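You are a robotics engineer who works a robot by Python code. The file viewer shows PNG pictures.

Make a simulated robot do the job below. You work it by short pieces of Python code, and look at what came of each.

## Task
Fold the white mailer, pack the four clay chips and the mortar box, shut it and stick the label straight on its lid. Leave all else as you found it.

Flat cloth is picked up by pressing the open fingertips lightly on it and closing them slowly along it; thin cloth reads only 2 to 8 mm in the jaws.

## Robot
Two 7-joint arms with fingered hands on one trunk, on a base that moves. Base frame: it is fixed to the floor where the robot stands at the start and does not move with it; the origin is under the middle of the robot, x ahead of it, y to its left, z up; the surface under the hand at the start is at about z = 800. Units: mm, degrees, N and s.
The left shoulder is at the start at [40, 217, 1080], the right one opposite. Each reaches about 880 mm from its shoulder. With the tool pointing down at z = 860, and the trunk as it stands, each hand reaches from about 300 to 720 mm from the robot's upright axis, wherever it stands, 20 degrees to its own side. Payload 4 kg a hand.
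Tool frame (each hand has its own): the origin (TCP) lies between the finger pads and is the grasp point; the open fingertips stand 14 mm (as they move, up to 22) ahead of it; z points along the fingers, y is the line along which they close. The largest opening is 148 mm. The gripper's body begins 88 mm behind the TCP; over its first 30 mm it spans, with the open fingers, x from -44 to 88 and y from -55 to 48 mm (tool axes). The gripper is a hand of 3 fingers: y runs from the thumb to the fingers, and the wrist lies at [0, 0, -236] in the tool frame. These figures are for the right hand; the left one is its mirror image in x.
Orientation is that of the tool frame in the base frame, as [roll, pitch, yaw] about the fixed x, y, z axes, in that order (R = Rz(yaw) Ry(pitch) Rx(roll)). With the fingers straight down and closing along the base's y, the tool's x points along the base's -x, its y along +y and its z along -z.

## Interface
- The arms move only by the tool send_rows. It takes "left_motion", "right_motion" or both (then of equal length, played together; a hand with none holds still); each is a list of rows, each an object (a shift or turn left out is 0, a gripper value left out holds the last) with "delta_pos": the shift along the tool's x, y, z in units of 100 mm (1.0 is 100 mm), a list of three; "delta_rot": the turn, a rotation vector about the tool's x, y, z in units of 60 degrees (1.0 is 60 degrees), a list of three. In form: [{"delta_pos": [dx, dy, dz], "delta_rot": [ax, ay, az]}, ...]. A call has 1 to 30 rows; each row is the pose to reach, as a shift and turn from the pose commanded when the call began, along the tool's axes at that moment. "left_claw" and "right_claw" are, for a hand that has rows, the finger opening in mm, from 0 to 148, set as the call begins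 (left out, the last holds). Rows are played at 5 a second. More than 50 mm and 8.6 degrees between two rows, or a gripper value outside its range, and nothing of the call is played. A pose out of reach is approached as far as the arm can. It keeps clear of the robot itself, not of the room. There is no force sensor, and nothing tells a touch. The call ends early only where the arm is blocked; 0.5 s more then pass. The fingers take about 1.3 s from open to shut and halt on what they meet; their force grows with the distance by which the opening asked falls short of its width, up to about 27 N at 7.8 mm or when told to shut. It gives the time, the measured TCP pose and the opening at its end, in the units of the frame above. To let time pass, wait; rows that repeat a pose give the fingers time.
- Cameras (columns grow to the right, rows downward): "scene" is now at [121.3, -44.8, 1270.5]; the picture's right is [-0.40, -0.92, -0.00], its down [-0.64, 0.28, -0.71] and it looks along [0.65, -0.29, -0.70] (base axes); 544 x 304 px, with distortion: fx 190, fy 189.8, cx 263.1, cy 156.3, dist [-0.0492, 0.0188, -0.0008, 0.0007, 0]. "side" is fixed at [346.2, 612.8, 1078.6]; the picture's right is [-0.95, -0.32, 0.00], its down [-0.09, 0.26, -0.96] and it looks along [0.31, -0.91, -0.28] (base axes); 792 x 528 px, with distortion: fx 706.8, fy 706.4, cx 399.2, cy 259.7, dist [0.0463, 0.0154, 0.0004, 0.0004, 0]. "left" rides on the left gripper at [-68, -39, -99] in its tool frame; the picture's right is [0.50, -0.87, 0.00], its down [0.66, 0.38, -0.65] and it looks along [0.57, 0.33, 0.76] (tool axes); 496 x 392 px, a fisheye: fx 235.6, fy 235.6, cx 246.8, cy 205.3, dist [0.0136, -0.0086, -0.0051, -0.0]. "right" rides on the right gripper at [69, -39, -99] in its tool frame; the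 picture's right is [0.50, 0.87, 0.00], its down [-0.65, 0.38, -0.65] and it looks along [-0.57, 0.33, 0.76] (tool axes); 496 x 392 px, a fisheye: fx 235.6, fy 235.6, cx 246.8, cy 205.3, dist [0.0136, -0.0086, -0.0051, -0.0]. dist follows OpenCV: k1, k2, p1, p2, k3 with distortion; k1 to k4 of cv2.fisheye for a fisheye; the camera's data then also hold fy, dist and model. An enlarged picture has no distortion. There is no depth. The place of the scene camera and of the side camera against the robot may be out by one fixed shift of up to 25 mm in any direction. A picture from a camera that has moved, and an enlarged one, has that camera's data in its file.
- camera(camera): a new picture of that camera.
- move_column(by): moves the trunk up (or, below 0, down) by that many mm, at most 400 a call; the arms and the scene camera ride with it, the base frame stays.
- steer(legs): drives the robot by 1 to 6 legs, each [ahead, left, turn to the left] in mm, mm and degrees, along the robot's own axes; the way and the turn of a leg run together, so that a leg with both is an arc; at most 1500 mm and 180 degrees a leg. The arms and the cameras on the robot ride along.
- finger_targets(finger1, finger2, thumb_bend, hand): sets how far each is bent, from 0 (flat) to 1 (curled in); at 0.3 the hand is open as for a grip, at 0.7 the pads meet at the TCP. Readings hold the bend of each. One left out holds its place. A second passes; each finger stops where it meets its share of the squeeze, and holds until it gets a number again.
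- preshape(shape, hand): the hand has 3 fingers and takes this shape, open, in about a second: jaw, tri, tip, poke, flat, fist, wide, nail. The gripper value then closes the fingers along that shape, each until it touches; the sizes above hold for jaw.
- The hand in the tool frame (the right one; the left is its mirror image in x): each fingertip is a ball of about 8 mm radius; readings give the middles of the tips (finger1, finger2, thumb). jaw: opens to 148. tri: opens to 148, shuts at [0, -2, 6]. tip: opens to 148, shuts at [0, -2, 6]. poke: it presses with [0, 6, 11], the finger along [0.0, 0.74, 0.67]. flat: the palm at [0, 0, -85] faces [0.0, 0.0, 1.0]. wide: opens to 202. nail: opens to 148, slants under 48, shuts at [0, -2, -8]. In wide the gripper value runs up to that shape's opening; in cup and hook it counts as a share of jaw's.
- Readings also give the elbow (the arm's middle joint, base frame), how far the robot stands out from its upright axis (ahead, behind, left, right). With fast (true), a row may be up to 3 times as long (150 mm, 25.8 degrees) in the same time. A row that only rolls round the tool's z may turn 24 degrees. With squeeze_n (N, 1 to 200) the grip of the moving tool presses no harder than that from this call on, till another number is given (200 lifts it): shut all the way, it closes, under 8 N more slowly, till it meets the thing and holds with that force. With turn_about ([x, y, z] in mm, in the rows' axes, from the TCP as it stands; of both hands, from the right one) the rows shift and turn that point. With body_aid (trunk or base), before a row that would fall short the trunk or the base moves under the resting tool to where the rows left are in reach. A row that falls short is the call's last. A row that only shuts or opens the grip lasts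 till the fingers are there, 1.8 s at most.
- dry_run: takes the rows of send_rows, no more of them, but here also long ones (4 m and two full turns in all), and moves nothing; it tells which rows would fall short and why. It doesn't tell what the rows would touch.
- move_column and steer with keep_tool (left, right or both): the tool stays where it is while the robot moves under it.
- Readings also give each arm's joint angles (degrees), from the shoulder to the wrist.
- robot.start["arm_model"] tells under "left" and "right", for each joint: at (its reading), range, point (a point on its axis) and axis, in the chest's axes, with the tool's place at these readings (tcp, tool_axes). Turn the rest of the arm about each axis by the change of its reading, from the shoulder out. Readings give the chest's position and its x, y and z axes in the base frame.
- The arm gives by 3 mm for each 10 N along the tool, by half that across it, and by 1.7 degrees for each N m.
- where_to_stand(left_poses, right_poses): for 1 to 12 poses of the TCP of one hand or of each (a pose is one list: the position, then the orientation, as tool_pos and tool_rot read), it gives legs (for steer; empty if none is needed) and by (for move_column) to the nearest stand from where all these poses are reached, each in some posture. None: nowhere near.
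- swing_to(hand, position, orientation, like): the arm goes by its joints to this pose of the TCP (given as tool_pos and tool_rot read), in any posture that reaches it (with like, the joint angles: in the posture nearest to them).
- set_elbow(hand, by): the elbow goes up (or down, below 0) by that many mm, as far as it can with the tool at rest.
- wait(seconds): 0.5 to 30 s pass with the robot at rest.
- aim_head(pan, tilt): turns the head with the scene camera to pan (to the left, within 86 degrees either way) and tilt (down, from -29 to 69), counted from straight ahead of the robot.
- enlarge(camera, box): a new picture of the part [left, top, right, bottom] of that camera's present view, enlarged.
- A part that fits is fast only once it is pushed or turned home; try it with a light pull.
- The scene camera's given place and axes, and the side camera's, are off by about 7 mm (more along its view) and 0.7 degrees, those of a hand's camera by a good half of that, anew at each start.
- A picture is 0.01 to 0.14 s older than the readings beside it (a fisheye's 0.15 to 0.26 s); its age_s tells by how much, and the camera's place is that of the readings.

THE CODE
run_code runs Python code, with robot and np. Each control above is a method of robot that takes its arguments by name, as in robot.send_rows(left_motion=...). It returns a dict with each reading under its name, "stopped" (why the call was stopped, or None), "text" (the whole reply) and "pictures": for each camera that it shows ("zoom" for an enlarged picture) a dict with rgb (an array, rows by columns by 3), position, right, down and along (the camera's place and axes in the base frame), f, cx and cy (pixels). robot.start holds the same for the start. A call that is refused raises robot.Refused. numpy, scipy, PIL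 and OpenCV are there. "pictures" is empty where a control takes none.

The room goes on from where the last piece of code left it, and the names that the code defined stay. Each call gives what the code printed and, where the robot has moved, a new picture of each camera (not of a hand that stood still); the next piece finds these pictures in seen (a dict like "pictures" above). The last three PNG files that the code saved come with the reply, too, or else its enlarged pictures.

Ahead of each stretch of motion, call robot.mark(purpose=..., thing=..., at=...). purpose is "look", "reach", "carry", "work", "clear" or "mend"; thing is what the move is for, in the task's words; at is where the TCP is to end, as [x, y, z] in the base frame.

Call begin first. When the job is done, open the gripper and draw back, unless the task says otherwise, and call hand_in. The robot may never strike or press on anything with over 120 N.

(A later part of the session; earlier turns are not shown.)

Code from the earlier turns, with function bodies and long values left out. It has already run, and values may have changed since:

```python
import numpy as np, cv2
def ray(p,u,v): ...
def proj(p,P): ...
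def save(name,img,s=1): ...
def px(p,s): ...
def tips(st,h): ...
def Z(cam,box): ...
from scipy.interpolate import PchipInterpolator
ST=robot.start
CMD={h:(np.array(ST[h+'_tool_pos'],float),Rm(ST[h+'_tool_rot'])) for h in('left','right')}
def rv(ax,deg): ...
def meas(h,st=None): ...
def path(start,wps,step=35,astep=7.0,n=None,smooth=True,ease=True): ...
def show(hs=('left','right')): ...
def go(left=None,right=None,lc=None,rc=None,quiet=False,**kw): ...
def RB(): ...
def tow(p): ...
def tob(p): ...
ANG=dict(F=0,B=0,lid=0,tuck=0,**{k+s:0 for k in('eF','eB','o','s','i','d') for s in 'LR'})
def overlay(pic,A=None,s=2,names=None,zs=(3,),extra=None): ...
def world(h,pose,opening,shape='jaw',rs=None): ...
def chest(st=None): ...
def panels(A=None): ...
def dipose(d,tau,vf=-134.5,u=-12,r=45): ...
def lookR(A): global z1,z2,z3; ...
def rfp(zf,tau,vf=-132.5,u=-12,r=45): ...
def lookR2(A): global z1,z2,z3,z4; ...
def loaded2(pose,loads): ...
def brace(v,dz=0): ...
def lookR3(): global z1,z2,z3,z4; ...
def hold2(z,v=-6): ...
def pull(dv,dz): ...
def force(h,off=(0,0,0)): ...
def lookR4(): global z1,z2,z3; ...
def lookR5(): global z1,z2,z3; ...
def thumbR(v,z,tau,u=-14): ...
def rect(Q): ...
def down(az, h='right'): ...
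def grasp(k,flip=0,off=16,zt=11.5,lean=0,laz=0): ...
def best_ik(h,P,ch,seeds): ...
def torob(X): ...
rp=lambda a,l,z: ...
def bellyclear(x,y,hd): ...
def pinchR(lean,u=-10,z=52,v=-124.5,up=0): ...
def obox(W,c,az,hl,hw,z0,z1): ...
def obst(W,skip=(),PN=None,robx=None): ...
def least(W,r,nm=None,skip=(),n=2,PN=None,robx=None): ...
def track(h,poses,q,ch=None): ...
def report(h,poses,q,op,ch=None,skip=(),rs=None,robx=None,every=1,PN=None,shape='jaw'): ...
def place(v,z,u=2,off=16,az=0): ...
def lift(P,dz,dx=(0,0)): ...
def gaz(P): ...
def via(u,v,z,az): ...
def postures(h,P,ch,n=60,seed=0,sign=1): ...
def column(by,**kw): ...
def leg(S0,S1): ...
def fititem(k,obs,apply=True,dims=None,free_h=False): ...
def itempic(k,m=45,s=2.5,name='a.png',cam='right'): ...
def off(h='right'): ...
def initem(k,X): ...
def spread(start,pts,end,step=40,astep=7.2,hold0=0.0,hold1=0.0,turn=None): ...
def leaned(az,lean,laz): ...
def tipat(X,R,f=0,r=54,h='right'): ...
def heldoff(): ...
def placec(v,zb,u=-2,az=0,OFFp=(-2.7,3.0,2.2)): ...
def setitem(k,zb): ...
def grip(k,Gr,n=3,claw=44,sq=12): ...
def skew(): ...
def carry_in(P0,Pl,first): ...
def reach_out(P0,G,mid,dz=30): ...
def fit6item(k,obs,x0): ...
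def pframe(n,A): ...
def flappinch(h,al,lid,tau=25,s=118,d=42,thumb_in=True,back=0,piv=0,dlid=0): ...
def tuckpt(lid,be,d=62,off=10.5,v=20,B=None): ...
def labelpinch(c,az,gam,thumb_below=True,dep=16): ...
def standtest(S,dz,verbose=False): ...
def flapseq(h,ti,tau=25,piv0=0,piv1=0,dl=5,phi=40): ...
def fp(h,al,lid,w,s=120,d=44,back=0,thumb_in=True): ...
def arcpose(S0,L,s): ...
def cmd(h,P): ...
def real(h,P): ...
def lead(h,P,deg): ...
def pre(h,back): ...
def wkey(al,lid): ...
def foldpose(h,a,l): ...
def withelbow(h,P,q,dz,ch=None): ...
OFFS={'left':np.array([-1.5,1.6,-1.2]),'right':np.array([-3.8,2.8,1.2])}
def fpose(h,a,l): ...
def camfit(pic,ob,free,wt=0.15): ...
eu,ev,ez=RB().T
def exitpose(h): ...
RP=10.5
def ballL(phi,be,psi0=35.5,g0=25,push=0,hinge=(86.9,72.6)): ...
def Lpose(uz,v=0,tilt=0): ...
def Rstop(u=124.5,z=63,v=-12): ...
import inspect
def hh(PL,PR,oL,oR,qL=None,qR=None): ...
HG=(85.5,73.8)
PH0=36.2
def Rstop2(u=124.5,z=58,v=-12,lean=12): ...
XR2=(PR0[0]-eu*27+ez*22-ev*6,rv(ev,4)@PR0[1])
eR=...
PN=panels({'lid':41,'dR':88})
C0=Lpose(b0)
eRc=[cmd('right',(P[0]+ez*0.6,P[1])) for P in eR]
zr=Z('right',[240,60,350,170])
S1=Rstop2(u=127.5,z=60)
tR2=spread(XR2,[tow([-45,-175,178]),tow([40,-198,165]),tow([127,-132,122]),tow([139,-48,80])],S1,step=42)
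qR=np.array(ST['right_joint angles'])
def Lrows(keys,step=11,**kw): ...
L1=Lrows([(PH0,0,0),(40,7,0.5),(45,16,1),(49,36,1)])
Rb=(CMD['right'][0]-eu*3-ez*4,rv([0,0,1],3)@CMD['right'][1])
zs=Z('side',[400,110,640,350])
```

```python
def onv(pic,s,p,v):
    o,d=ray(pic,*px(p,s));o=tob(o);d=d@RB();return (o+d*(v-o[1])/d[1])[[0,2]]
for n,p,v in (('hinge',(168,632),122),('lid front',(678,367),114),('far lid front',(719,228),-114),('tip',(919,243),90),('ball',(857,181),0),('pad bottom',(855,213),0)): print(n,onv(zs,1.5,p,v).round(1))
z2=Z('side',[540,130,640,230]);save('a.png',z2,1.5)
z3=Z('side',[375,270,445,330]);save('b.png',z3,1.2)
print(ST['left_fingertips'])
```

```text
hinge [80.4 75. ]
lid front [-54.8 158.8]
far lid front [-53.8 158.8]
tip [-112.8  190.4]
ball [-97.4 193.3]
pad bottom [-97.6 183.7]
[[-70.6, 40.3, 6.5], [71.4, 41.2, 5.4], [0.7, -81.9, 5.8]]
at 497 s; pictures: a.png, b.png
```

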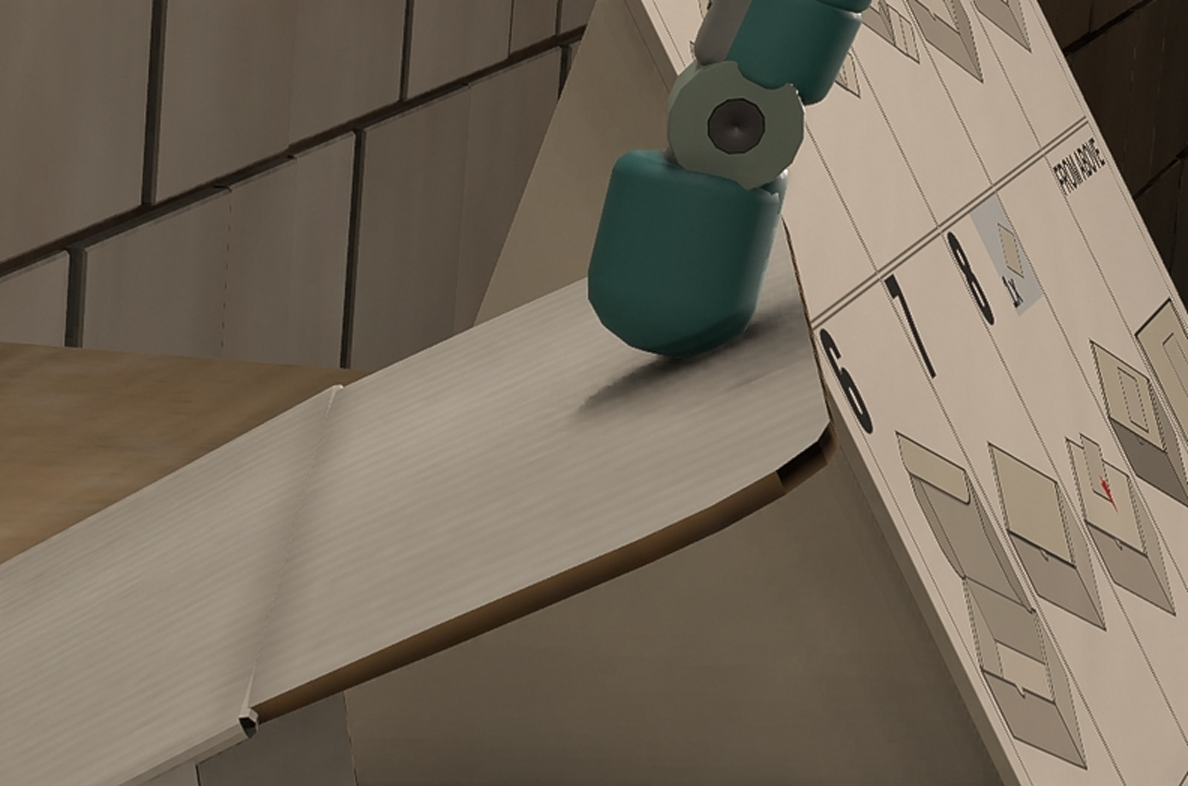

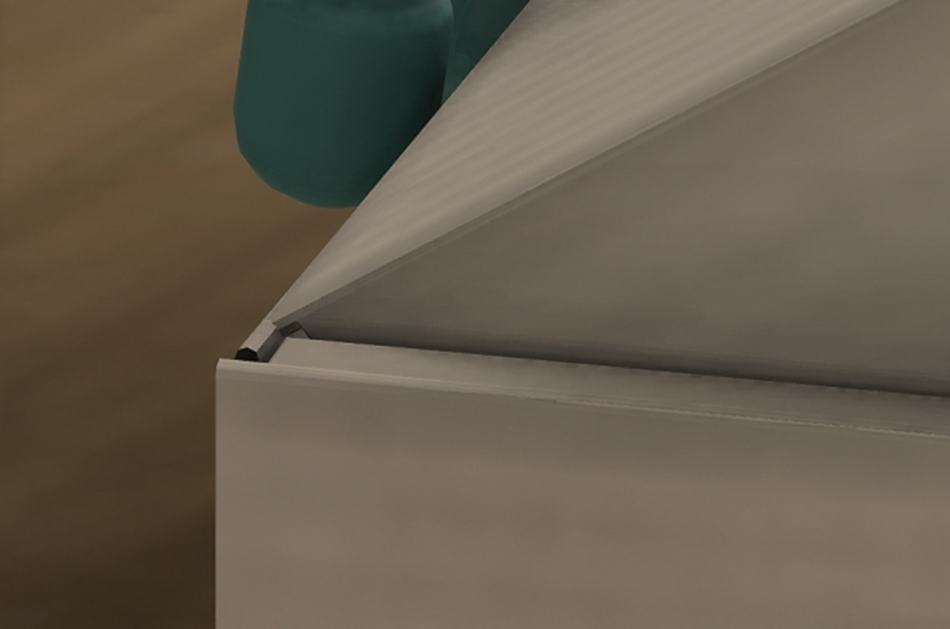

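```python
e_=lambda a:np.array([-np.sin(np.radians(a)),np.cos(np.radians(a))])
HG=np.array([80.4,75.]);L1_,L2_=158.8,67.
CAMO=np.array([-0.9,3.0])      # side camera minus readings, (u,z)
def Ecorner(phi,be): return HG+L1_*e_(phi)+L2_*e_(phi+be)+1.5*e_(phi+be-90)
def ball2(phi,be,nrm=56,push=0):
    ps=phi+be;ov=nrm-(ps-90)
    if ov>0: return Ecorner(phi,be)+(RP-push)*e_(nrm)
    return Ecorner(phi,be)+RP*np.radians(ov)*e_(ps)+(RP-push)*e_(ps-90)
print(Ecorner(58.15,4.7))
ANG.update(B=90,lid=58.2,tuck=4.7)
qL=np.array(ST['left_joint angles']);qR=np.array(ST['right_joint angles'])
for tilt in (0,-10):
  keys=[(58,5),(56,20),(55,45),(56,70),(58,90),(61,102),(65,101),(68,100)]
  LP=[Lpose(ball2(*k)-CAMO,tilt=tilt) for k in keys]
  for k,P,(q,e) in zip(keys,LP,track('left',LP,qL)):
    W,r,nm=world('left',P,148);print(tilt,k,ball2(*k).round(1),q.round(),round(e),hh(P,meas('right'),148,76,q,qR),'|',least(W,r,nm,('tuck',),3,PN=panels({'lid':k[0],'tuck':k[1]})))
```

```text
[-113.4  190.7]
0 (58, 5) [-122.   196.8] [113.  11. -85. 126. -98. 101. -35.] 0 cam-arm 79 | belly:tip1=46 lid:tip0=70 F:tip0=117
0 (56, 20) [-124.6  187.3] [112.  11. -86. 128. -99. 100. -34.] 0 cam-arm 81 | belly:tip1=36 lid:tip0=70 F:tip0=109
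0 (55, 45) [-124.6  161.8] [ 110.   10.  -89.  129. -102.   98.  -31.] 0 cam-arm 89 | belly:tip1=17 lid:tip0=68 F:tip0=85
0 (56, 70) [-115.   131.5] [ 106.   10.  -93.  129. -106.   96.  -31.] 0 cam-arm 104 | belly:tip1=6 F:tip0=54 lid:f0_2=61
0 (58, 90) [-99.8 109. ] [ 104.   11.  -96.  128. -109.   95.  -32.] 0 cam-arm 115 | belly:tip1=13 F:tip0=28 lid:f0_1=48
0 (61, 102) [-88.6  94.4] [ 103.   11.  -98.  126. -111.   94.  -34.] 0 arm-arm 115 | F:tip0=12 belly:tip1=23 lid:f0_1=37
0 (65, 101) [-90.5  83.6] [ 102.   11.  -99.  126. -112.   93.  -33.] 0 arm-arm 116 | F:tip0=5 belly:f1_2=21 lid:f0_1=35
0 (68, 100) [-91.7  75.4] [ 101.   10. -100.  127. -114.   92.  -32.] 0 arm-arm 117 | F:tip0=1 belly:f1_2=20 lid:f0_1=33
-10 (58, 5) [-122.   196.8] [111.  13. -85. 119. -90. 104. -45.] 0 cam-arm 75 | belly:tip1=65 lid:tip0=70 F:tip0=117
-10 (56, 20) [-124.6  187.3] [110.  13. -85. 120. -91. 103. -44.] 0 cam-arm 78 | belly:tip1=56 lid:tip0=70 F:tip0=109
-10 (55, 45) [-124.6  161.8] [107.  12. -87. 122. -94. 101. -42.] 0 cam-arm 87 | belly:tip1=35 lid:f0_2=67 F:tip0=86
-10 (56, 70) [-115.   131.5] [104.  13. -90. 122. -97.  98. -42.] 0 cam-arm 98 | belly:tip1=19 F:tip0=55 lid:f0_2=57
-10 (58, 90) [-99.8 109. ] [ 102.   13.  -93.  120. -100.   97.  -44.] 0 cam-arm 108 | belly:tip1=21 F:tip0=28 lid:f0_1=42
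-10 (61, 102) [-88.6  94.4] [ 101.   13.  -95.  118. -101.   96.  -46.] 0 arm-arm 107 | F:tip0=12 belly:tip1=28 lid:f0_1=29
-10 (65, 101) [-90.5  83.6] [ 100.   13.  -96.  119. -102.   95.  -45.] 0 arm-arm 108 | F:tip0=5 belly:tip1=24 lid:f0_1=26
-10 (68, 100) [-91.7  75.4] [  99.   13.  -97.  119. -103.   95.  -44.] 0 arm-arm 109 | F:tip0=1 belly:tip1=22 lid:f0_1=24
at 497 s; pictures: none, as the robot has not moved
```

```python
OFFS['left']=np.array([-1.0,1.0,-2.0])
E=np.array([-112.8,190.4]);t_=e_(62.8);n_=e_(-27.2)
P0=real('left',CMD['left'])
wp=[Lpose(E-5*t_+11.5*n_-CAMO,tilt=-3),Lpose(E+6*t_+10*n_-CAMO,tilt=-7),Lpose(E+13.5*t_+3*n_-CAMO,tilt=-10)]
pl_=path(P0,wp,step=9)
robot.mark(purpose='mend',thing='tuck flap of the mailer lid',at=wp[-1][0].round().tolist())
go(left=[cmd('left',P) for P in pl_])
zs=Z('side',[400,110,640,350]);save('a.png',overlay(zs,s=1,names=['lid','tuck'],zs=(0,)),1.5)
z2=Z('side',[560,110,660,210]);save('b.png',z2,1.5)
```

```text
t 498.6
left pos [ 280.5 -113.7 1016.5] err [-1.3  2.3 -2. ] aerr 0.2 open 147.7 q [111.3, 13.1, -83.8, 120.0, -89.5, 103.4, -43.8] 
   tips(box) [[-125.4, 1.2, 197.7], [-246.6, 72.6, 219.2], [-246.5, -69.4, 218.9]]
at 499 s; pictures: scene, left, side, a.png, b.png
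```

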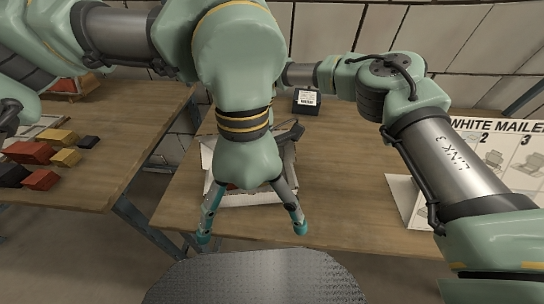

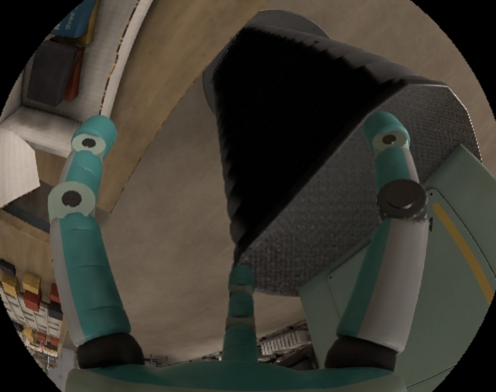

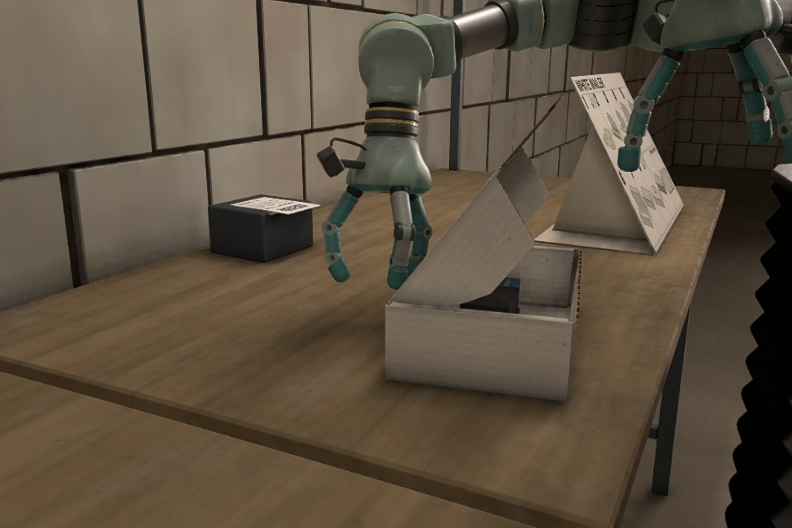

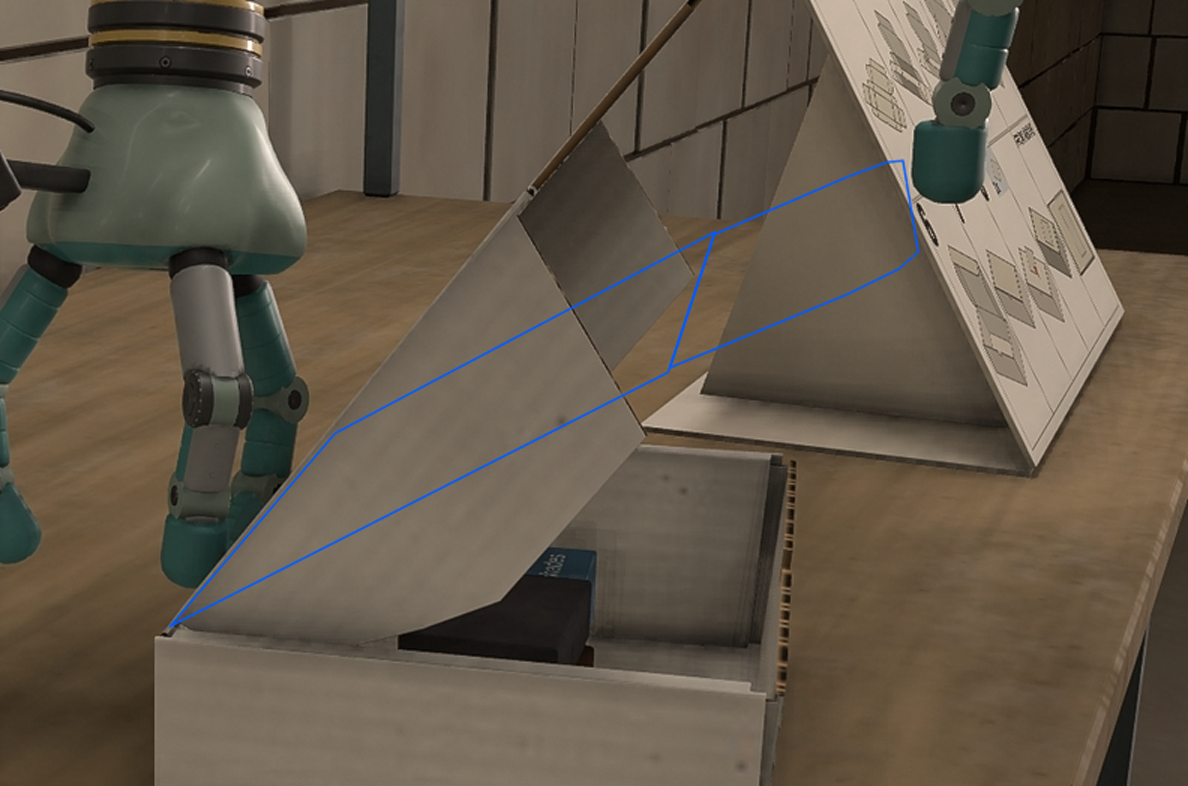

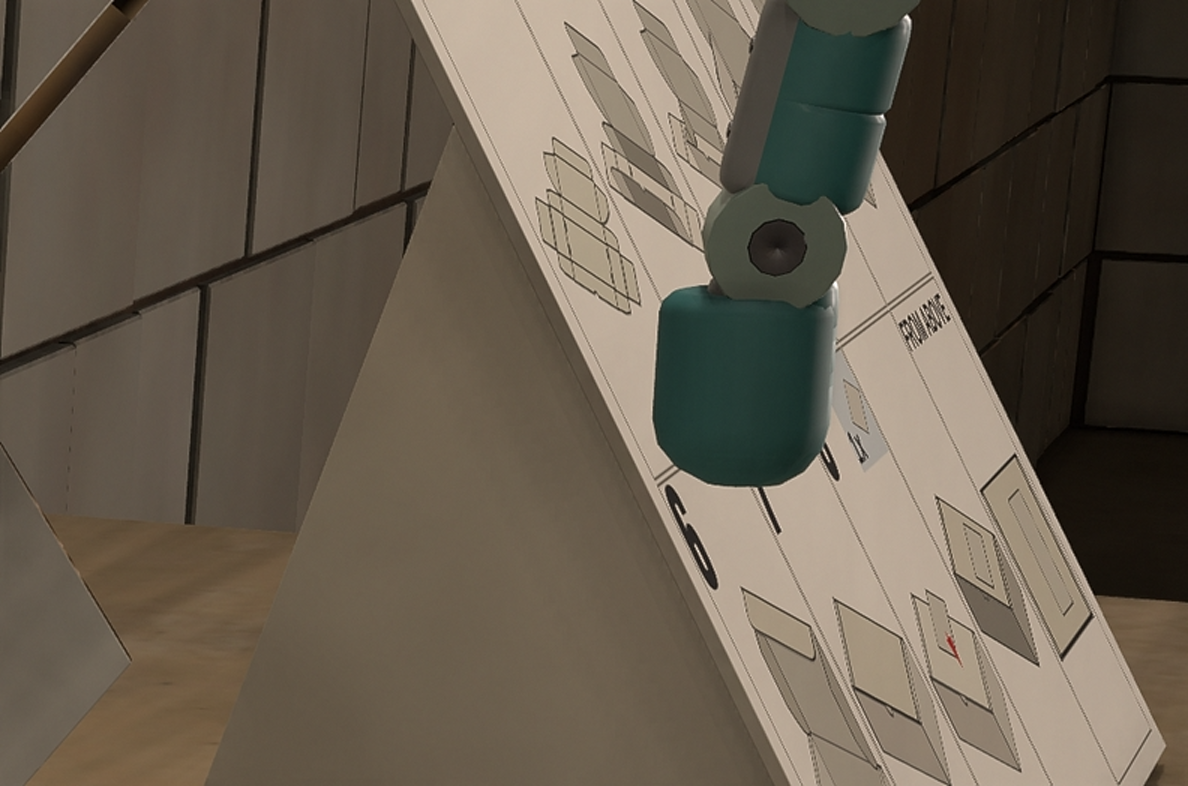

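```python
z2=Z('side',[480,80,590,190]);save('a.png',z2,1.5)
z3=Z('side',[530,70,590,130]);save('b.png',z3,1.2)
for n,p,v in (('hinge',(168,632),122),('lid front',(532,190),114)): print(n,onv(zs,1.5,p,v).round(1))
z4=Z('side',[600,130,660,190]);T0=tips(ST,'left');save('c.png',overlay(z4,s=1,names=['x'],extra=[T0[0]]),1.2)
print(z4['f']/np.linalg.norm(T0[0]-z4['position'])*1.2)
```

```text
hinge [80.4 75. ]
lid front [-14.8 203.1]
10.29613396096658
at 499 s; pictures: a.png, b.png, c.png
```

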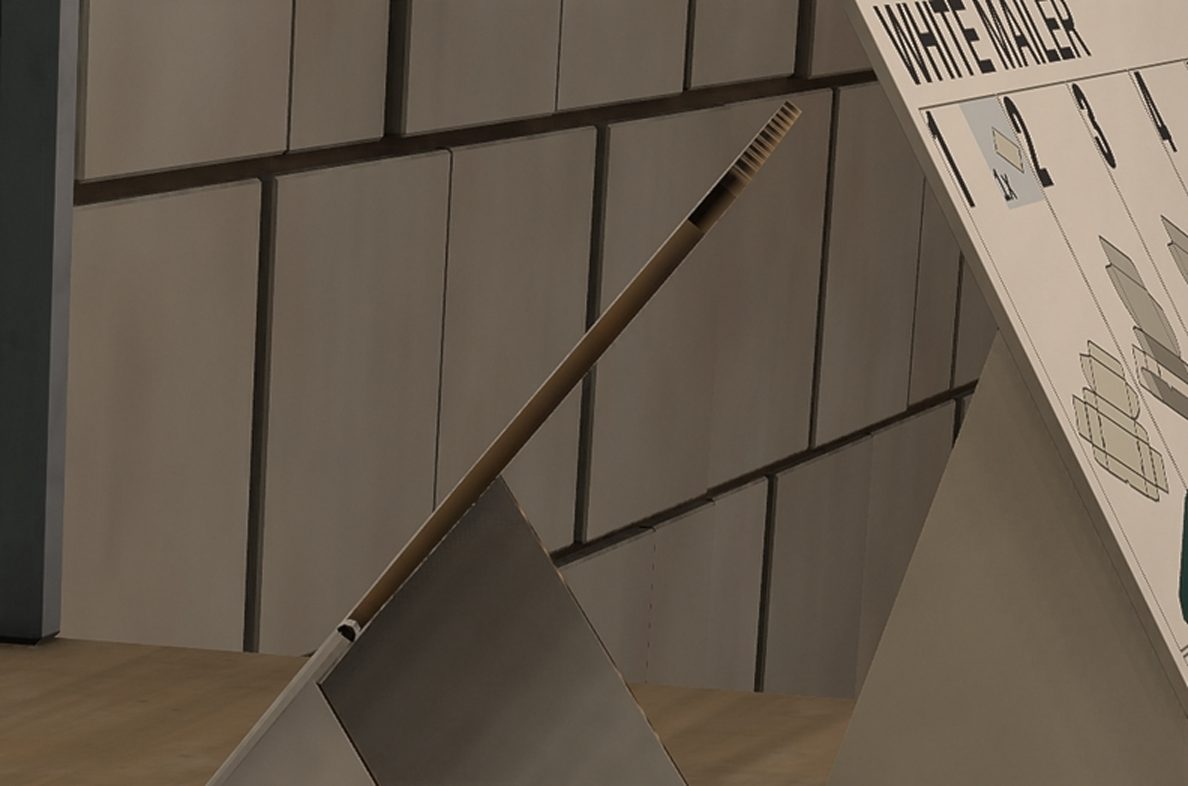

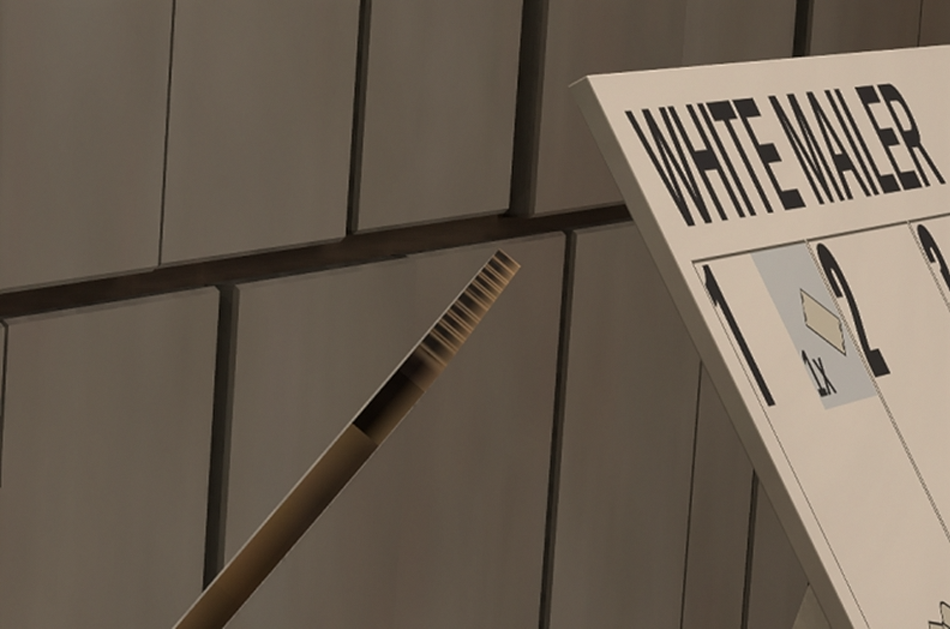

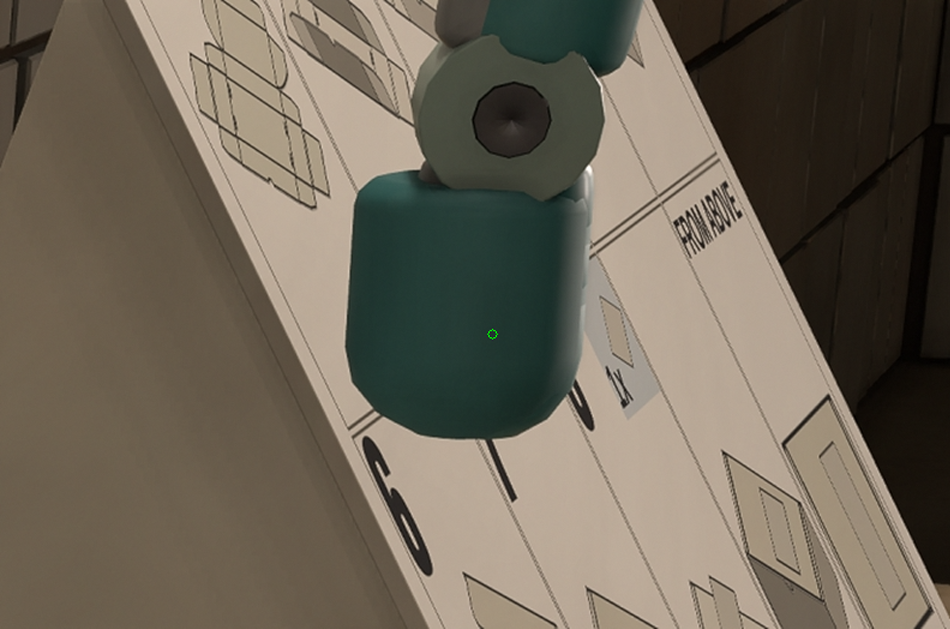

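```python
print('pad bottom',onv(zs,1.5,(948,203),1.2).round(1),onv(z4,1.2,(475,438),1.2).round(1),'back',onv(z4,1.2,(346,340),1.2).round(1),'front',onv(z4,1.2,(582,340),1.2).round(1),'tip reading',tob(T0[0]).round(1))
print('tuck hinge',onv(z2,1.5,(348,630),114).round(1))
print('edge outer',onv(z3,1.2,(500,251),90).round(1),'inner',onv(z3,1.2,(520,266),90).round(1))
print('side outer',onv(z3,1.2,(352,423),108.5).round(1),onv(z2,1.5,(354,620),108.5).round(1),'inner',onv(z3,1.2,(377,445),108.5).round(1))
for v in (-90,0,90,103): print(v,(proj(z3,tow([-57,v,256]))[0]*1.2).round())
```

```text
pad bottom [-123.7  188.2] [-124.7  188.1] back [-112.5  196.6] front [-133.1  197.5] tip reading [-125.4    1.2  197.7]
tuck hinge [-14.5 202.8]
edge outer [-60.2 263.8] inner [-61.9 262.7]
side outer [-50.6 251.3] [-14.5 203.2] inner [-52.6 249.6]
-90 [543. 247.]
0 [503. 292.]
90 [452. 349.]
103 [444. 359.]
at 499 s; pictures: none, as the robot has not moved
```

```python
print('edge outer',onv(z3,1.2,(500,251),-90).round(1),onv(z3,1.2,(411,351),90).round(1),'inner',onv(z3,1.2,(520,266),-90).round(1))
def simpush(cmdpath,tilts=None,k=6,mu=0.8,h=1.5,err=(0,0),R=10.0,phi0=36.7,be0=1.2,C=(0.8,0.4),lidmax=58.,bemax=0.,trace=False,L2=67.,fl=0.6):
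    """overdamped plane model: lid, tuck, a ball on a spring; returns the states along the path"""
    from math import sin,cos,radians,hypot
    r=np.pi/180;ph,be=phi0,be0;p1=0.6*lidmax-7;p2=max(0,0.6*bemax-7);m1,m2=lidmax,bemax
    bx,bz=cmdpath[0][0]+err[0],cmdpath[0][1]+err[1];Ft=0;out=[];prev=None;Kc=8.
    G=(phi0-p1)/sin(phi0*r)     # weight, in degrees of spring
    for i in range(len(cmdpath)):
        cx,cz=cmdpath[i][0]+err[0],cmdpath[i][1]+err[1];dt=0 if (tilts is None or i==0) else (tilts[i]-tilts[i-1])*r
        for it in range(60):
            ps=(ph+be)*r;Hx=HG[0]-L1_*sin(ph*r);Hz=HG[1]+L1_*cos(ph*r);tx,tz=-sin(ps),cos(ps);nx,nz=cos(ps),sin(ps)
            a=(bx-Hx)*tx+(bz-Hz)*tz;b=(bx-Hx)*nx+(bz-Hz)*nz;ca=min(max(a,0),L2);cb=min(max(b,h-2.5),h)
            d=hypot(a-ca,b-cb)+1e-9;ux=((a-ca)*tx+(b-cb)*nx)/d;uz=((a-ca)*tz+(b-cb)*nz)/d;px_=Hx+ca*tx+cb*nx;pz=Hz+ca*tz+cb*nz
            N=max(0,(R-d)*Kc);sx,sz=-uz,ux
            if prev is not None and N>0:
                dph=(ph-prev[0])*r;dbe=(be-prev[1])*r
                vx=-(pz-HG[1])*dph-(pz-Hz)*dbe;vz=(px_-HG[0])*dph+(px_-Hx)*dbe
                w=dt if it==0 else 0
                wx=bx-prev[2]-(pz-bz)*w;wz=bz-prev[3]+(px_-bx)*w
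                Ft+=Kc*((wx-vx)*sx+(wz-vz)*sz)
            Ft=max(-mu*N,min(mu*N,Ft));prev=(ph,be,bx,bz)
            Fx,Fz=-N*ux+Ft*sx,-N*uz+Ft*sz
            if ph>m1: m1=ph;p1=0.6*m1-7
            if be>m2: m2=be;p2=max(0,0.6*m2-7)
            Q1=(px_-HG[0])*Fz-(pz-HG[1])*Fx-k*(ph-p1-G*sin(ph*r));Q2=(px_-Hx)*Fz-(pz-Hz)*Fx-0.95*k*(be-p2-be0)
            Q1=np.sign(Q1)*max(0,abs(Q1)-fl*k);Q2=np.sign(Q2)*max(0,abs(Q2)-fl*k)
            J1=np.array([-(pz-HG[1]),px_-HG[0]])*r;J2=np.array([-(pz-Hz),px_-Hx])*r
            kk=Kc*2.5;A11=kk*(J1@J1)+3*k*r;A12=kk*(J1@J2);A22=kk*(J2@J2)+3*k*r;det=A11*A22-A12*A12
            d1=(A22*Q1-A12*Q2)*r/det;d2=(A11*Q2-A12*Q1)*r/det;s=max(1,abs(d1)/0.1,abs(d2)/0.3);ph+=d1/s;be+=d2/s
            bx+=((cx-bx)/C[0]-Fx)/(Kc*2.5+1/C[0]);bz+=((cz-bz)/C[1]-Fz)/(Kc*2.5+1/C[1])
        out.append((ph,be,Fx,Fz,ca,np.degrees(np.arctan2(a-ca,b-cb)),Ft/(N+1e-9)))
    return np.array(out)
def dense(P,st=0.6):
    P=np.array(P,float);s=np.r_[0,np.cumsum(np.linalg.norm(np.diff(P[:,:2],axis=0),axis=1))];x=np.arange(0,s[-1],st);f=PchipInterpolator(s,P);return f(np.r_[x,s[-1]])
# replay of the first push
B1=dense([ballL(*k_[:2],PH0,25,k_[2],(85.5,73.8)) for k_ in [(PH0,0,-1),(40,7,0.5),(45,16,1),(49,36,1)]])
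import time;t0=time.time()
for mu in (0.5,1.0):
    o=simpush(B1,mu=mu,phi0=35,lidmax=40);print(mu,o[-1].round(2))
print(time.time()-t0)
```

```text
edge outer [-52.7 255.5] [-53.8 255.8] inner [-54.8 254. ]
0.5 [58.7  1.7 -0.  -0.2 54.1  0.  -0.5]
1.0 [58.7  1.7  0.1 -0.2 54.2  0.  -1. ]
0.4472649097442627
at 499 s; pictures: none, as the robot has not moved
```

```python
import itertools
L2_=66.
def simv(Pth,PAR,phi0=36.6,be0=0.8,lidmax=58.,nper=60,be_max=0.,rest_phi=None):
    """Pth rows: u,z,tilt ; PAR dict of arrays"""
    r=np.pi/180;k=PAR['k'];mu=PAR['mu'];h=PAR['h'];R=PAR['R'];ex,ez_=PAR['ex'],PAR['ez'];n=len(k);o=np.ones(n)
    ph=phi0*o*r;be=be0*o*r;m1=lidmax*o;m2=be_max*o;G=((rest_phi or 36.6)-(0.6*58-7))/np.sin(36.6*r)
    bx=Pth[0,0]+ex;bz=Pth[0,1]+ez_;w1=0*o;w2=0*o;vx=0*o;vz=0*o;Ft=0*o;Kc=6.;out=[]
    I1=Kc*226**2*5;I2=Kc*66**2*5;mb=Kc*5
    for i in range(1,len(Pth)):
        for it in range(nper):
            f=(it+1)/nper;c=Pth[i-1]*(1-f)+Pth[i]*f;wt=(Pth[i,2]-Pth[i-1,2])*r/nper
            ps=ph+be;Hx=HG[0]-L1_*np.sin(ph);Hz=HG[1]+L1_*np.cos(ph);nx,nz=np.cos(ps),np.sin(ps);tx,tz=-nz,nx
            a=(bx-Hx)*tx+(bz-Hz)*tz;b=(bx-Hx)*nx+(bz-Hz)*nz;ca=np.clip(a,0,L2_);cb=np.clip(b,h-2.5,h)
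            d=np.hypot(a-ca,b-cb)+1e-9;ux=((a-ca)*tx+(b-cb)*nx)/d;uz=((a-ca)*tz+(b-cb)*nz)/d;X=Hx+ca*tx+cb*nx;Zz=Hz+ca*tz+cb*nz
            rx=vx-(Zz-bz)*wt+(Zz-HG[1])*w1+(Zz-Hz)*w2;rz=vz+(X-bx)*wt-(X-HG[0])*w1-(X-Hx)*w2
            N=np.where(d<R,np.maximum(0,(R-d)*Kc-2*Kc*(rx*ux+rz*uz)),0);vt=-rx*uz+rz*ux
            Ft=np.clip(Ft+Kc*vt,-mu*N,mu*N);Fv=np.clip(Ft+Kc*vt,-mu*N,mu*N);Fx=-N*ux-Fv*uz;Fz=-N*uz+Fv*ux
            m1=np.maximum(m1,ph/r);m2=np.maximum(m2,be/r)
            Q1=(X-HG[0])*Fz-(Zz-HG[1])*Fx-k*(ph/r-(0.6*m1-7)-G*np.sin(ph));Q2=(X-Hx)*Fz-(Zz-Hz)*Fx-0.95*k*(be/r-np.maximum(0,0.6*m2-7)-be0)
            w1=w1+Q1/I1-w1*0.01;w2=w2+Q2/I2-w2*0.03;ph=ph+w1;be=be+w2
            vx=vx+((c[0]+ex-bx)/PAR['Cx']-Fx)/mb-0.3*vx;vz=vz+((c[1]+ez_-bz)/0.4-Fz)/mb-0.3*vz;bx=bx+vx;bz=bz+vz
        out.append(np.stack([ph/r,be/r,Fx,Fz,ca,np.degrees(np.arctan2(a-ca,b-cb)),Ft/(N+1e-6)],1))
    return np.array(out)
def grid(**kw):
    ks=list(kw);A=np.array(list(itertools.product(*kw.values())),float);return {k_:A[:,i] for i,k_ in enumerate(ks)}
B1=dense([(*ballL(*k_[:2],PH0,25,k_[2],(85.5,73.8)),0) for k_ in [(PH0,0,-1),(40,7,0.5),(45,16,1),(49,36,1)]])
t0=time.time();P=grid(k=(3,10),mu=(0.5,1.0),h=(1.25,),R=(10,),ex=(0,),ez=(0,),Cx=(0.8,))
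o=simv(B1,P,phi0=34.8,nper=150);print(o[-1].round(2),time.time()-t0)
```

```text
[[57.6  5.6 -0.  -0.3 53.8  0.  -0.5]
 [57.6  5.8  0.1 -0.4 53.9  0.  -1. ]
 [57.6  5.6 -0.  -0.9 54.   0.  -0.5]
 [57.5  5.8  0.4 -1.2 54.3  0.  -1. ]] 2.820302724838257
at 499 s; pictures: none, as the robot has not moved
```

```python
def Ec(phi,be): return HG+L1_*e_(phi)+L2_*e_(phi+be)+1.25*e_(phi+be-90)
def mk(keys,n0,R=10):
    t0_=keys[0][3];out=[]
    for phi,be,push,tilt in keys:
        ps=phi+be;nrm=n0+tilt-t0_;ov=nrm-(ps-90)
        B=Ec(phi,be)+(R-push)*e_(nrm) if ov>0 else Ec(phi,be)+R*np.radians(ov)*e_(ps)+(R-push)*e_(ps-90)
        out.append((*B,tilt))
    return np.array(out)
P=grid(k=(3,6,12),mu=(0.5,0.8,1.1),h=(1.25,2.5),R=(10,),ex=(-1.5,0,1.5),ez=(-1.5,0,1.5),Cx=(0.8,))
def test(keys,n0,P=P,nper=70,pr=True):
    D=dense(mk(keys,n0),0.8);o=simv(D,P,nper=nper);ok=o[-1,:,1]>keys[-1][1]-18
    if pr: print('ok %.2f'%ok.mean(),{kk:{float(v):round(ok[P[kk]==v].mean(),2) for v in np.unique(P[kk])} for kk in ('k','mu','h','ex','ez')},'end',np.median(o[-1][ok],axis=0).round(1) if ok.any() else None)
    return o,ok
t0=time.time()
A1=[(36.6,0.8,-5,-25),(37,1,0.5,-25),(48,4,1,-8),(50,17,2.5,-5),(51,30,2.5,-2),(53,45,2.5,0),(55,60,2.5,0),(57,80,2.5,-5)]
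for n0 in (0,10,20): o,ok=test(A1,n0)
A2=[(36.6,0.8,-5,-10),(37,1,0.5,-10),(42,4,1.5,-10),(44,17,2.5,-10),(46,30,2.5,-10),(49,45,2.5,-10),(52,60,2.5,-10),(56,80,2.5,-10)]
for n0 in (15,25,35): o,ok=test(A2,n0)
print(time.time()-t0)
```

```text
ok 0.56 {'k': {3.0: np.float64(0.63), 6.0: np.float64(0.56), 12.0: np.float64(0.48)}, 'mu': {0.5: np.float64(0.07), 0.8: np.float64(0.65), 1.1: np.float64(0.94)}, 'h': {1.25: np.float64(0.49), 2.5: np.float64(0.62)}, 'ex': {-1.5: np.float64(0.67), 0.0: np.float64(0.65), 1.5: np.float64(0.35)}, 'ez': {-1.5: np.float64(0.5), 0.0: np.float64(0.61), 1.5: np.float64(0.56)}} end [57.1 80.3  3.5 -1.4 63.1  0.  -0.4]
ok 0.70 {'k': {3.0: np.float64(0.7), 6.0: np.float64(0.72), 12.0: np.float64(0.67)}, 'mu': {0.5: np.float64(0.33), 0.8: np.float64(0.87), 1.1: np.float64(0.89)}, 'h': {1.25: np.float64(0.64), 2.5: np.float64(0.75)}, 'ex': {-1.5: np.float64(0.59), 0.0: np.float64(0.83), 1.5: np.float64(0.67)}, 'ez': {-1.5: np.float64(0.81), 0.0: np.float64(0.76), 1.5: np.float64(0.52)}} end [57.1 80.4  3.4 -1.3 64.6  0.  -0.4]
ok 0.64 {'k': {3.0: np.float64(0.67), 6.0: np.float64(0.65), 12.0: np.float64(0.61)}, 'mu': {0.5: np.float64(0.54), 0.8: np.float64(0.67), 1.1: np.float64(0.72)}, 'h': {1.25: np.float64(0.59), 2.5: np.float64(0.69)}, 'ex': {-1.5: np.float64(0.28), 0.0: np.float64(0.76), 1.5: np.float64(0.89)}, 'ez': {-1.5: np.float64(0.91), 0.0: np.float64(0.63), 1.5: np.float64(0.39)}} end [57.2 80.5  3.4 -1.3 65.9  0.  -0.4]
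ok 0.47 {'k': {3.0: np.float64(0.46), 6.0: np.float64(0.5), 12.0: np.float64(0.44)}, 'mu': {0.5: np.float64(0.02), 0.8: np.float64(0.48), 1.1: np.float64(0.91)}, 'h': {1.25: np.float64(0.41), 2.5: np.float64(0.53)}, 'ex': {-1.5: np.float64(0.69), 0.0: np.float64(0.46), 1.5: np.float64(0.26)}, 'ez': {-1.5: np.float64(0.43), 0.0: np.float64(0.48), 1.5: np.float64(0.5)}} end [55.9 80.3  3.5 -1.4 63.3  0.  -0.4]
ok 0.59 {'k': {3.0: np.float64(0.56), 6.0: np.float64(0.61), 12.0: np.float64(0.59)}, 'mu': {0.5: np.float64(0.24), 0.8: np.float64(0.69), 1.1: np.float64(0.83)}, 'h': {1.25: np.float64(0.53), 2.5: np.float64(0.64)}, 'ex': {-1.5: np.float64(0.65), 0.0: np.float64(0.67), 1.5: np.float64(0.44)}, 'ez': {-1.5: np.float64(0.63), 0.0: np.float64(0.72), 1.5: np.float64(0.41)}} end [55.9 80.7  3.4 -1.4 64.7  0.  -0.4]
ok 0.77 {'k': {3.0: np.float64(0.72), 6.0: np.float64(0.81), 12.0: np.float64(0.78)}, 'mu': {0.5: np.float64(0.61), 0.8: np.float64(0.85), 1.1: np.float64(0.85)}, 'h': {1.25: np.float64(0.74), 2.5: np.float64(0.8)}, 'ex': {-1.5: np.float64(0.67), 0.0: np.float64(0.98), 1.5: np.float64(0.67)}, 'ez': {-1.5: np.float64(0.85), 0.0: np.float64(0.91), 1.5: np.float64(0.56)}} end [55.9 80.5  3.4 -1.4 66.   2.6 -0.3]
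14.696861028671265
at 499 s; pictures: none, as the robot has not moved
```

```python
src=inspect.getsource(simv).replace('def simv','def simw').replace('Pth[0,0]','Pth[0][0]').replace('Pth[0,1]','Pth[0][1]').replace('(Pth[i,2]-Pth[i-1,2])','(Pth[i][2]-Pth[i-1][2])')
exec(src)
# waypoints: (angle about the lid's hinge, radius of the ball's middle), tilt
nom=mk(A2,35);pol=lambda B:(np.degrees(np.arctan2(-(B[0]-HG[0]),B[1]-HG[1])),np.hypot(*(B[:2]-HG)))
print([np.round(pol(b),1).tolist() for b in nom])
RAD=None
def cand(x):
    # x: th0, r1, th2,r2, th3,r3, th4, th5, th6, tilt0,tilt3,tilt5
    W=[(x[0]-0.3,241,x[9]),(x[0],x[1],x[9]),(x[2],x[3],x[9]*0.6+x[10]*0.4),(x[4],x[5],x[10]),(x[6],222,x[10]*0.5+x[11]*0.5),(x[7],212,x[11]),(x[8],200,x[11]),(78,184,-8)]
    W=np.array(W);ns=[6,22,22,22,20,20,20];out=[W[0]]
    for a,b,n in zip(W[:-1],W[1:],ns): out+=[a+(b-a)*t for t in np.arange(1,n+1)/n]
    out=np.array(out);return np.c_[HG[0]-out[:,1]*np.sin(np.radians(out[:,0])),HG[1]+out[:,1]*np.cos(np.radians(out[:,0])),out[:,2]]
rng=np.random.default_rng(0)
def sample(n): return dict(k=np.exp(rng.uniform(np.log(2.5),np.log(14),n)),mu=rng.uniform(0.5,1.1,n),h=rng.uniform(1.25,2.5,n),R=rng.uniform(9,10.5,n),ex=rng.normal(0,1.4,n),ez=rng.normal(0,1.4,n),Cx=rng.uniform(0.5,1.0,n))
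def evalc(X,n=60):
    S=sample(n);m=len(X);PP={k_:np.tile(v,m) for k_,v in S.items()};D=np.repeat(np.stack([cand(x) for x in X],2),n,axis=2)
    o=simw(D,PP,nper=50);return ((o[-1,:,1]>62)&(o[-1,:,0]<64)).reshape(m,n).mean(1)
mean=np.array([36.8,233,42,232,49,229,56,63,70,-10,-10,-10.]);sd=np.array([0.8,1.5,2.5,1.5,3,2,3,3,2,4,4,3.])
t0=time.time()
for it in range(7):
    X=mean+sd*rng.normal(size=(32,12));X[0]=mean;X[:,11]=np.clip(X[:,11],-20,0);X[:,10]=np.clip(X[:,10],-25,5);sc=evalc(X);el=np.argsort(-sc)[:8];mean=X[el].mean(0);sd=0.6*sd+0.4*X[el].std(0)*1.2
    print(it,sc[0].round(2),sc[el].mean().round(2),mean.round(1),round(time.time()-t0))
```

```text
[[36.4, 239.8], [36.9, 234.3], [42.6, 233.2], [48.2, 230.3], [53.8, 226.0], [60.6, 218.1], [67.2, 207.3], [75.0, 188.9]]
0 0.78 0.89 [ 37.2 232.   42.5 230.4  48.1 229.9  56.5  65.   70.5 -13.  -11.2 -10.7] 4
1 0.95 0.94 [ 37.3 231.5  42.4 230.   48.2 229.1  56.5  67.1  69.9 -12.2 -11.1 -11.7] 8
2 0.95 0.95 [ 37.5 231.3  42.1 229.2  47.4 230.   54.8  66.9  70.3 -12.5 -12.5 -12. ] 13
3 0.95 0.95 [ 37.4 230.8  41.  229.7  48.1 230.   53.8  67.2  68.  -13.1 -14.1 -11.7] 18
4 0.92 0.92 [ 37.4 230.7  40.6 229.8  48.3 229.5  54.   65.   67.5 -13.2 -14.5 -12.7] 21
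5 1.0 1.0 [ 37.4 230.4  39.2 229.3  48.  229.1  55.6  68.3  67.2 -12.5 -14.4 -12.7] 25
6 0.97 0.96 [ 37.5 230.4  39.8 228.8  48.6 229.   55.3  66.9  67.1  -9.8 -14.9 -12.7] 29
at 499 s; pictures: none, as the robot has not moved
```

```python
CAMO=np.array([0.4,2.0]);TL=-10
pb=lambda th,r:HG+r*e_(th)
LB=lambda B,tilt=TL:Lpose(np.array(B)-CAMO,tilt=tilt)
OFFS['left']=np.array([-1.3,1.5,-1.6])
pl_=path(real('left',CMD['left']),[LB(pb(50,251)),LB(pb(41,251)),LB(pb(37.3,241))],step=24)
qL=np.array(ST['left_joint angles']);qR=np.array(ST['right_joint angles']);PN=panels({'lid':36.6,'tuck':1})
for P_,(q,e) in zip(pl_,track('left',pl_,qL)):
    W,r,nm=world('left',P_,148);print(q.round(),hh(P_,meas('right'),148,76,q,qR),least(W,r,nm,(),1,PN=PN))
robot.mark(purpose='mend',thing='tuck flap of the mailer lid',at=pl_[-1][0].round().tolist())
go(left=[cmd('left',P_) for P_ in pl_])
z3=Z('side',[530,55,600,125]);save('b.png',overlay(z3,s=1,names=['x'],extra=[tow([*[pb(37.3,241)[0]],1,pb(37.3,241)[1]]),tow([-53.3,1,255.6])]),1.5)
```

```text
[113.  13. -84. 117. -89. 105. -47.] cam-arm 73 tuck:f0_2=60
[115.  13. -83. 114. -87. 108. -51.] cam-arm 69 tuck:f0_2=51
[118.  13. -84. 109. -87. 111. -57.] cam-arm 68 tuck:f0_2=37
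[119.  13. -85. 105. -87. 113. -62.] cam-arm 68 tuck:tip0=21
[119.  13. -87. 102. -88. 114. -66.] cam-arm 68 tuck:tip0=9
t 500.2
left pos [ 335.8 -111.  1084.8] err [-2.7  2.  -1.8] aerr 0.2 open 147.7 q [119.1, 13.8, -86.1, 103.3, -87.4, 113.8, -64.2] 
   tips(box) [[-70.0, 0.5, 266.0], [-191.2, 71.8, 287.5], [-191.2, -70.1, 287.2]]
at 500 s; pictures: scene, left, side, b.png
```

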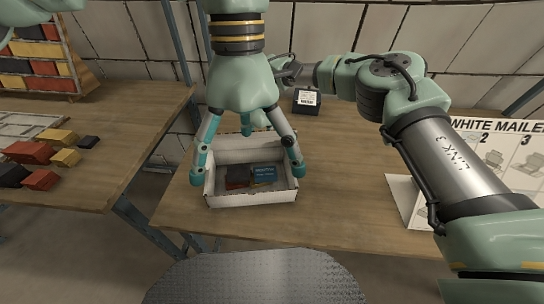

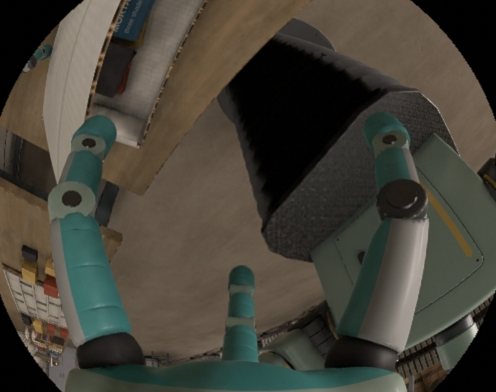

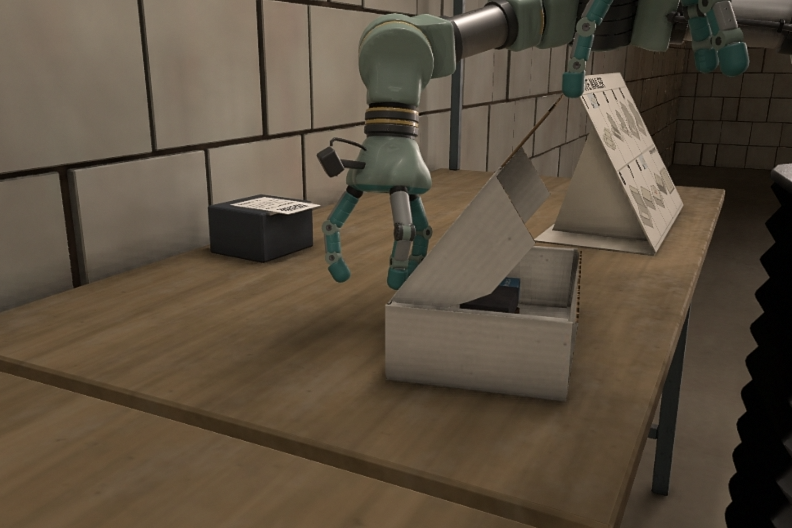

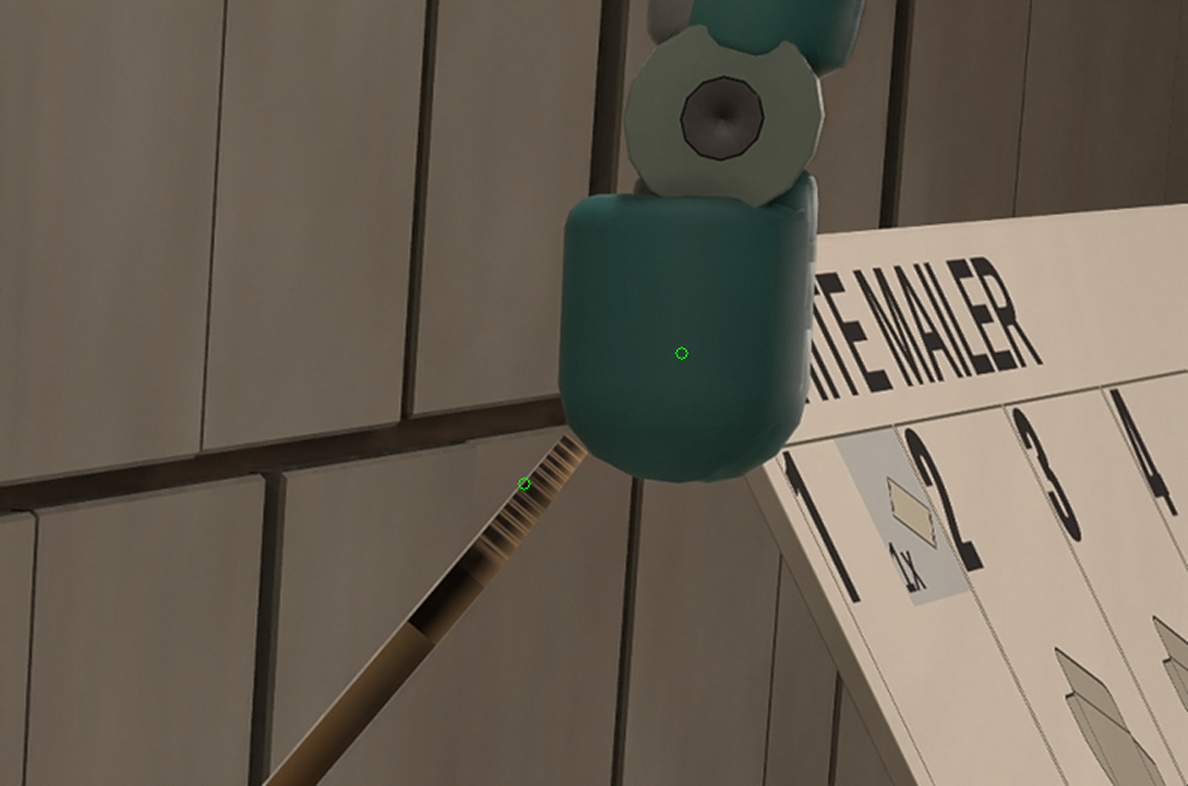

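```python
OFFS['left']=np.array([-1.4,1.5,-2.2])
W1=[(37.3,241),(37.4,230.8),(40.5,229.4),(48.3,229),(54.5,222),(61,212)]
Dn=dense([(*pb(*w),TL) for w in W1+[(66,200),(71,184)]],0.8);S=sample(200);o=simv(Dn,S,nper=50);ok=o[-1,:,1]>70;print(ok.mean(),np.median(o[-1][ok],0).round(1))
Dn=dense([pb(*w) for w in W1],0.5);s=np.r_[0,np.cumsum(np.linalg.norm(np.diff(Dn,axis=0),axis=1))];print(s[-1])
ss=[5,9,10.6,13,18,25,34,44,54,64,74,84,94,104,s[-1]-4,s[-1]];ss=[x for x in ss if x<=s[-1]]
rowsL=[LB((np.interp(x,s,Dn[:,0]),np.interp(x,s,Dn[:,1]))) for x in sorted(ss)]
robot.mark(purpose='work',thing='tuck flap of the mailer lid',at=rowsL[-1][0].round().tolist())
go(left=[cmd('left',P_) for P_ in rowsL]);show(['right']);print(ST['left_fingertips'][0],pb(*W1[-1]))
zs=Z('side',[400,110,640,350]);save('a.png',zs,1.5)
```

```text
0.98 [50.2 85.7  3.3 -1.5 66.  10.2 -0.2]
106.70817910506828
t 503.7
left pos [ 298.2 -114.4  997.2] err [-1.1  1.1 -1.1] aerr 0.2 open 147.9 q [109.4, 13.4, -86.6, 118.2, -92.1, 102.7, -46.4] 
   tips(box) [[-107.7, -0.6, 178.4], [-229.0, 70.8, 199.9], [-228.9, -71.2, 199.6]]
right pos [ 609.6 -107.2  863.2] err [-4.3  3.2  3.9] aerr 0.4 open 75.9 q [99.5, 8.0, -114.8, 59.3, -82.2, 78.8, -102.8] 
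   tips(box) [[169.8, -8.0, 57.7], [103.5, -51.7, 49.4], [98.5, 26.1, 66.4]]
[-70.9, 40.5, 5.4] [-105.   177.8]
at 504 s; pictures: scene, left, side, a.png
```

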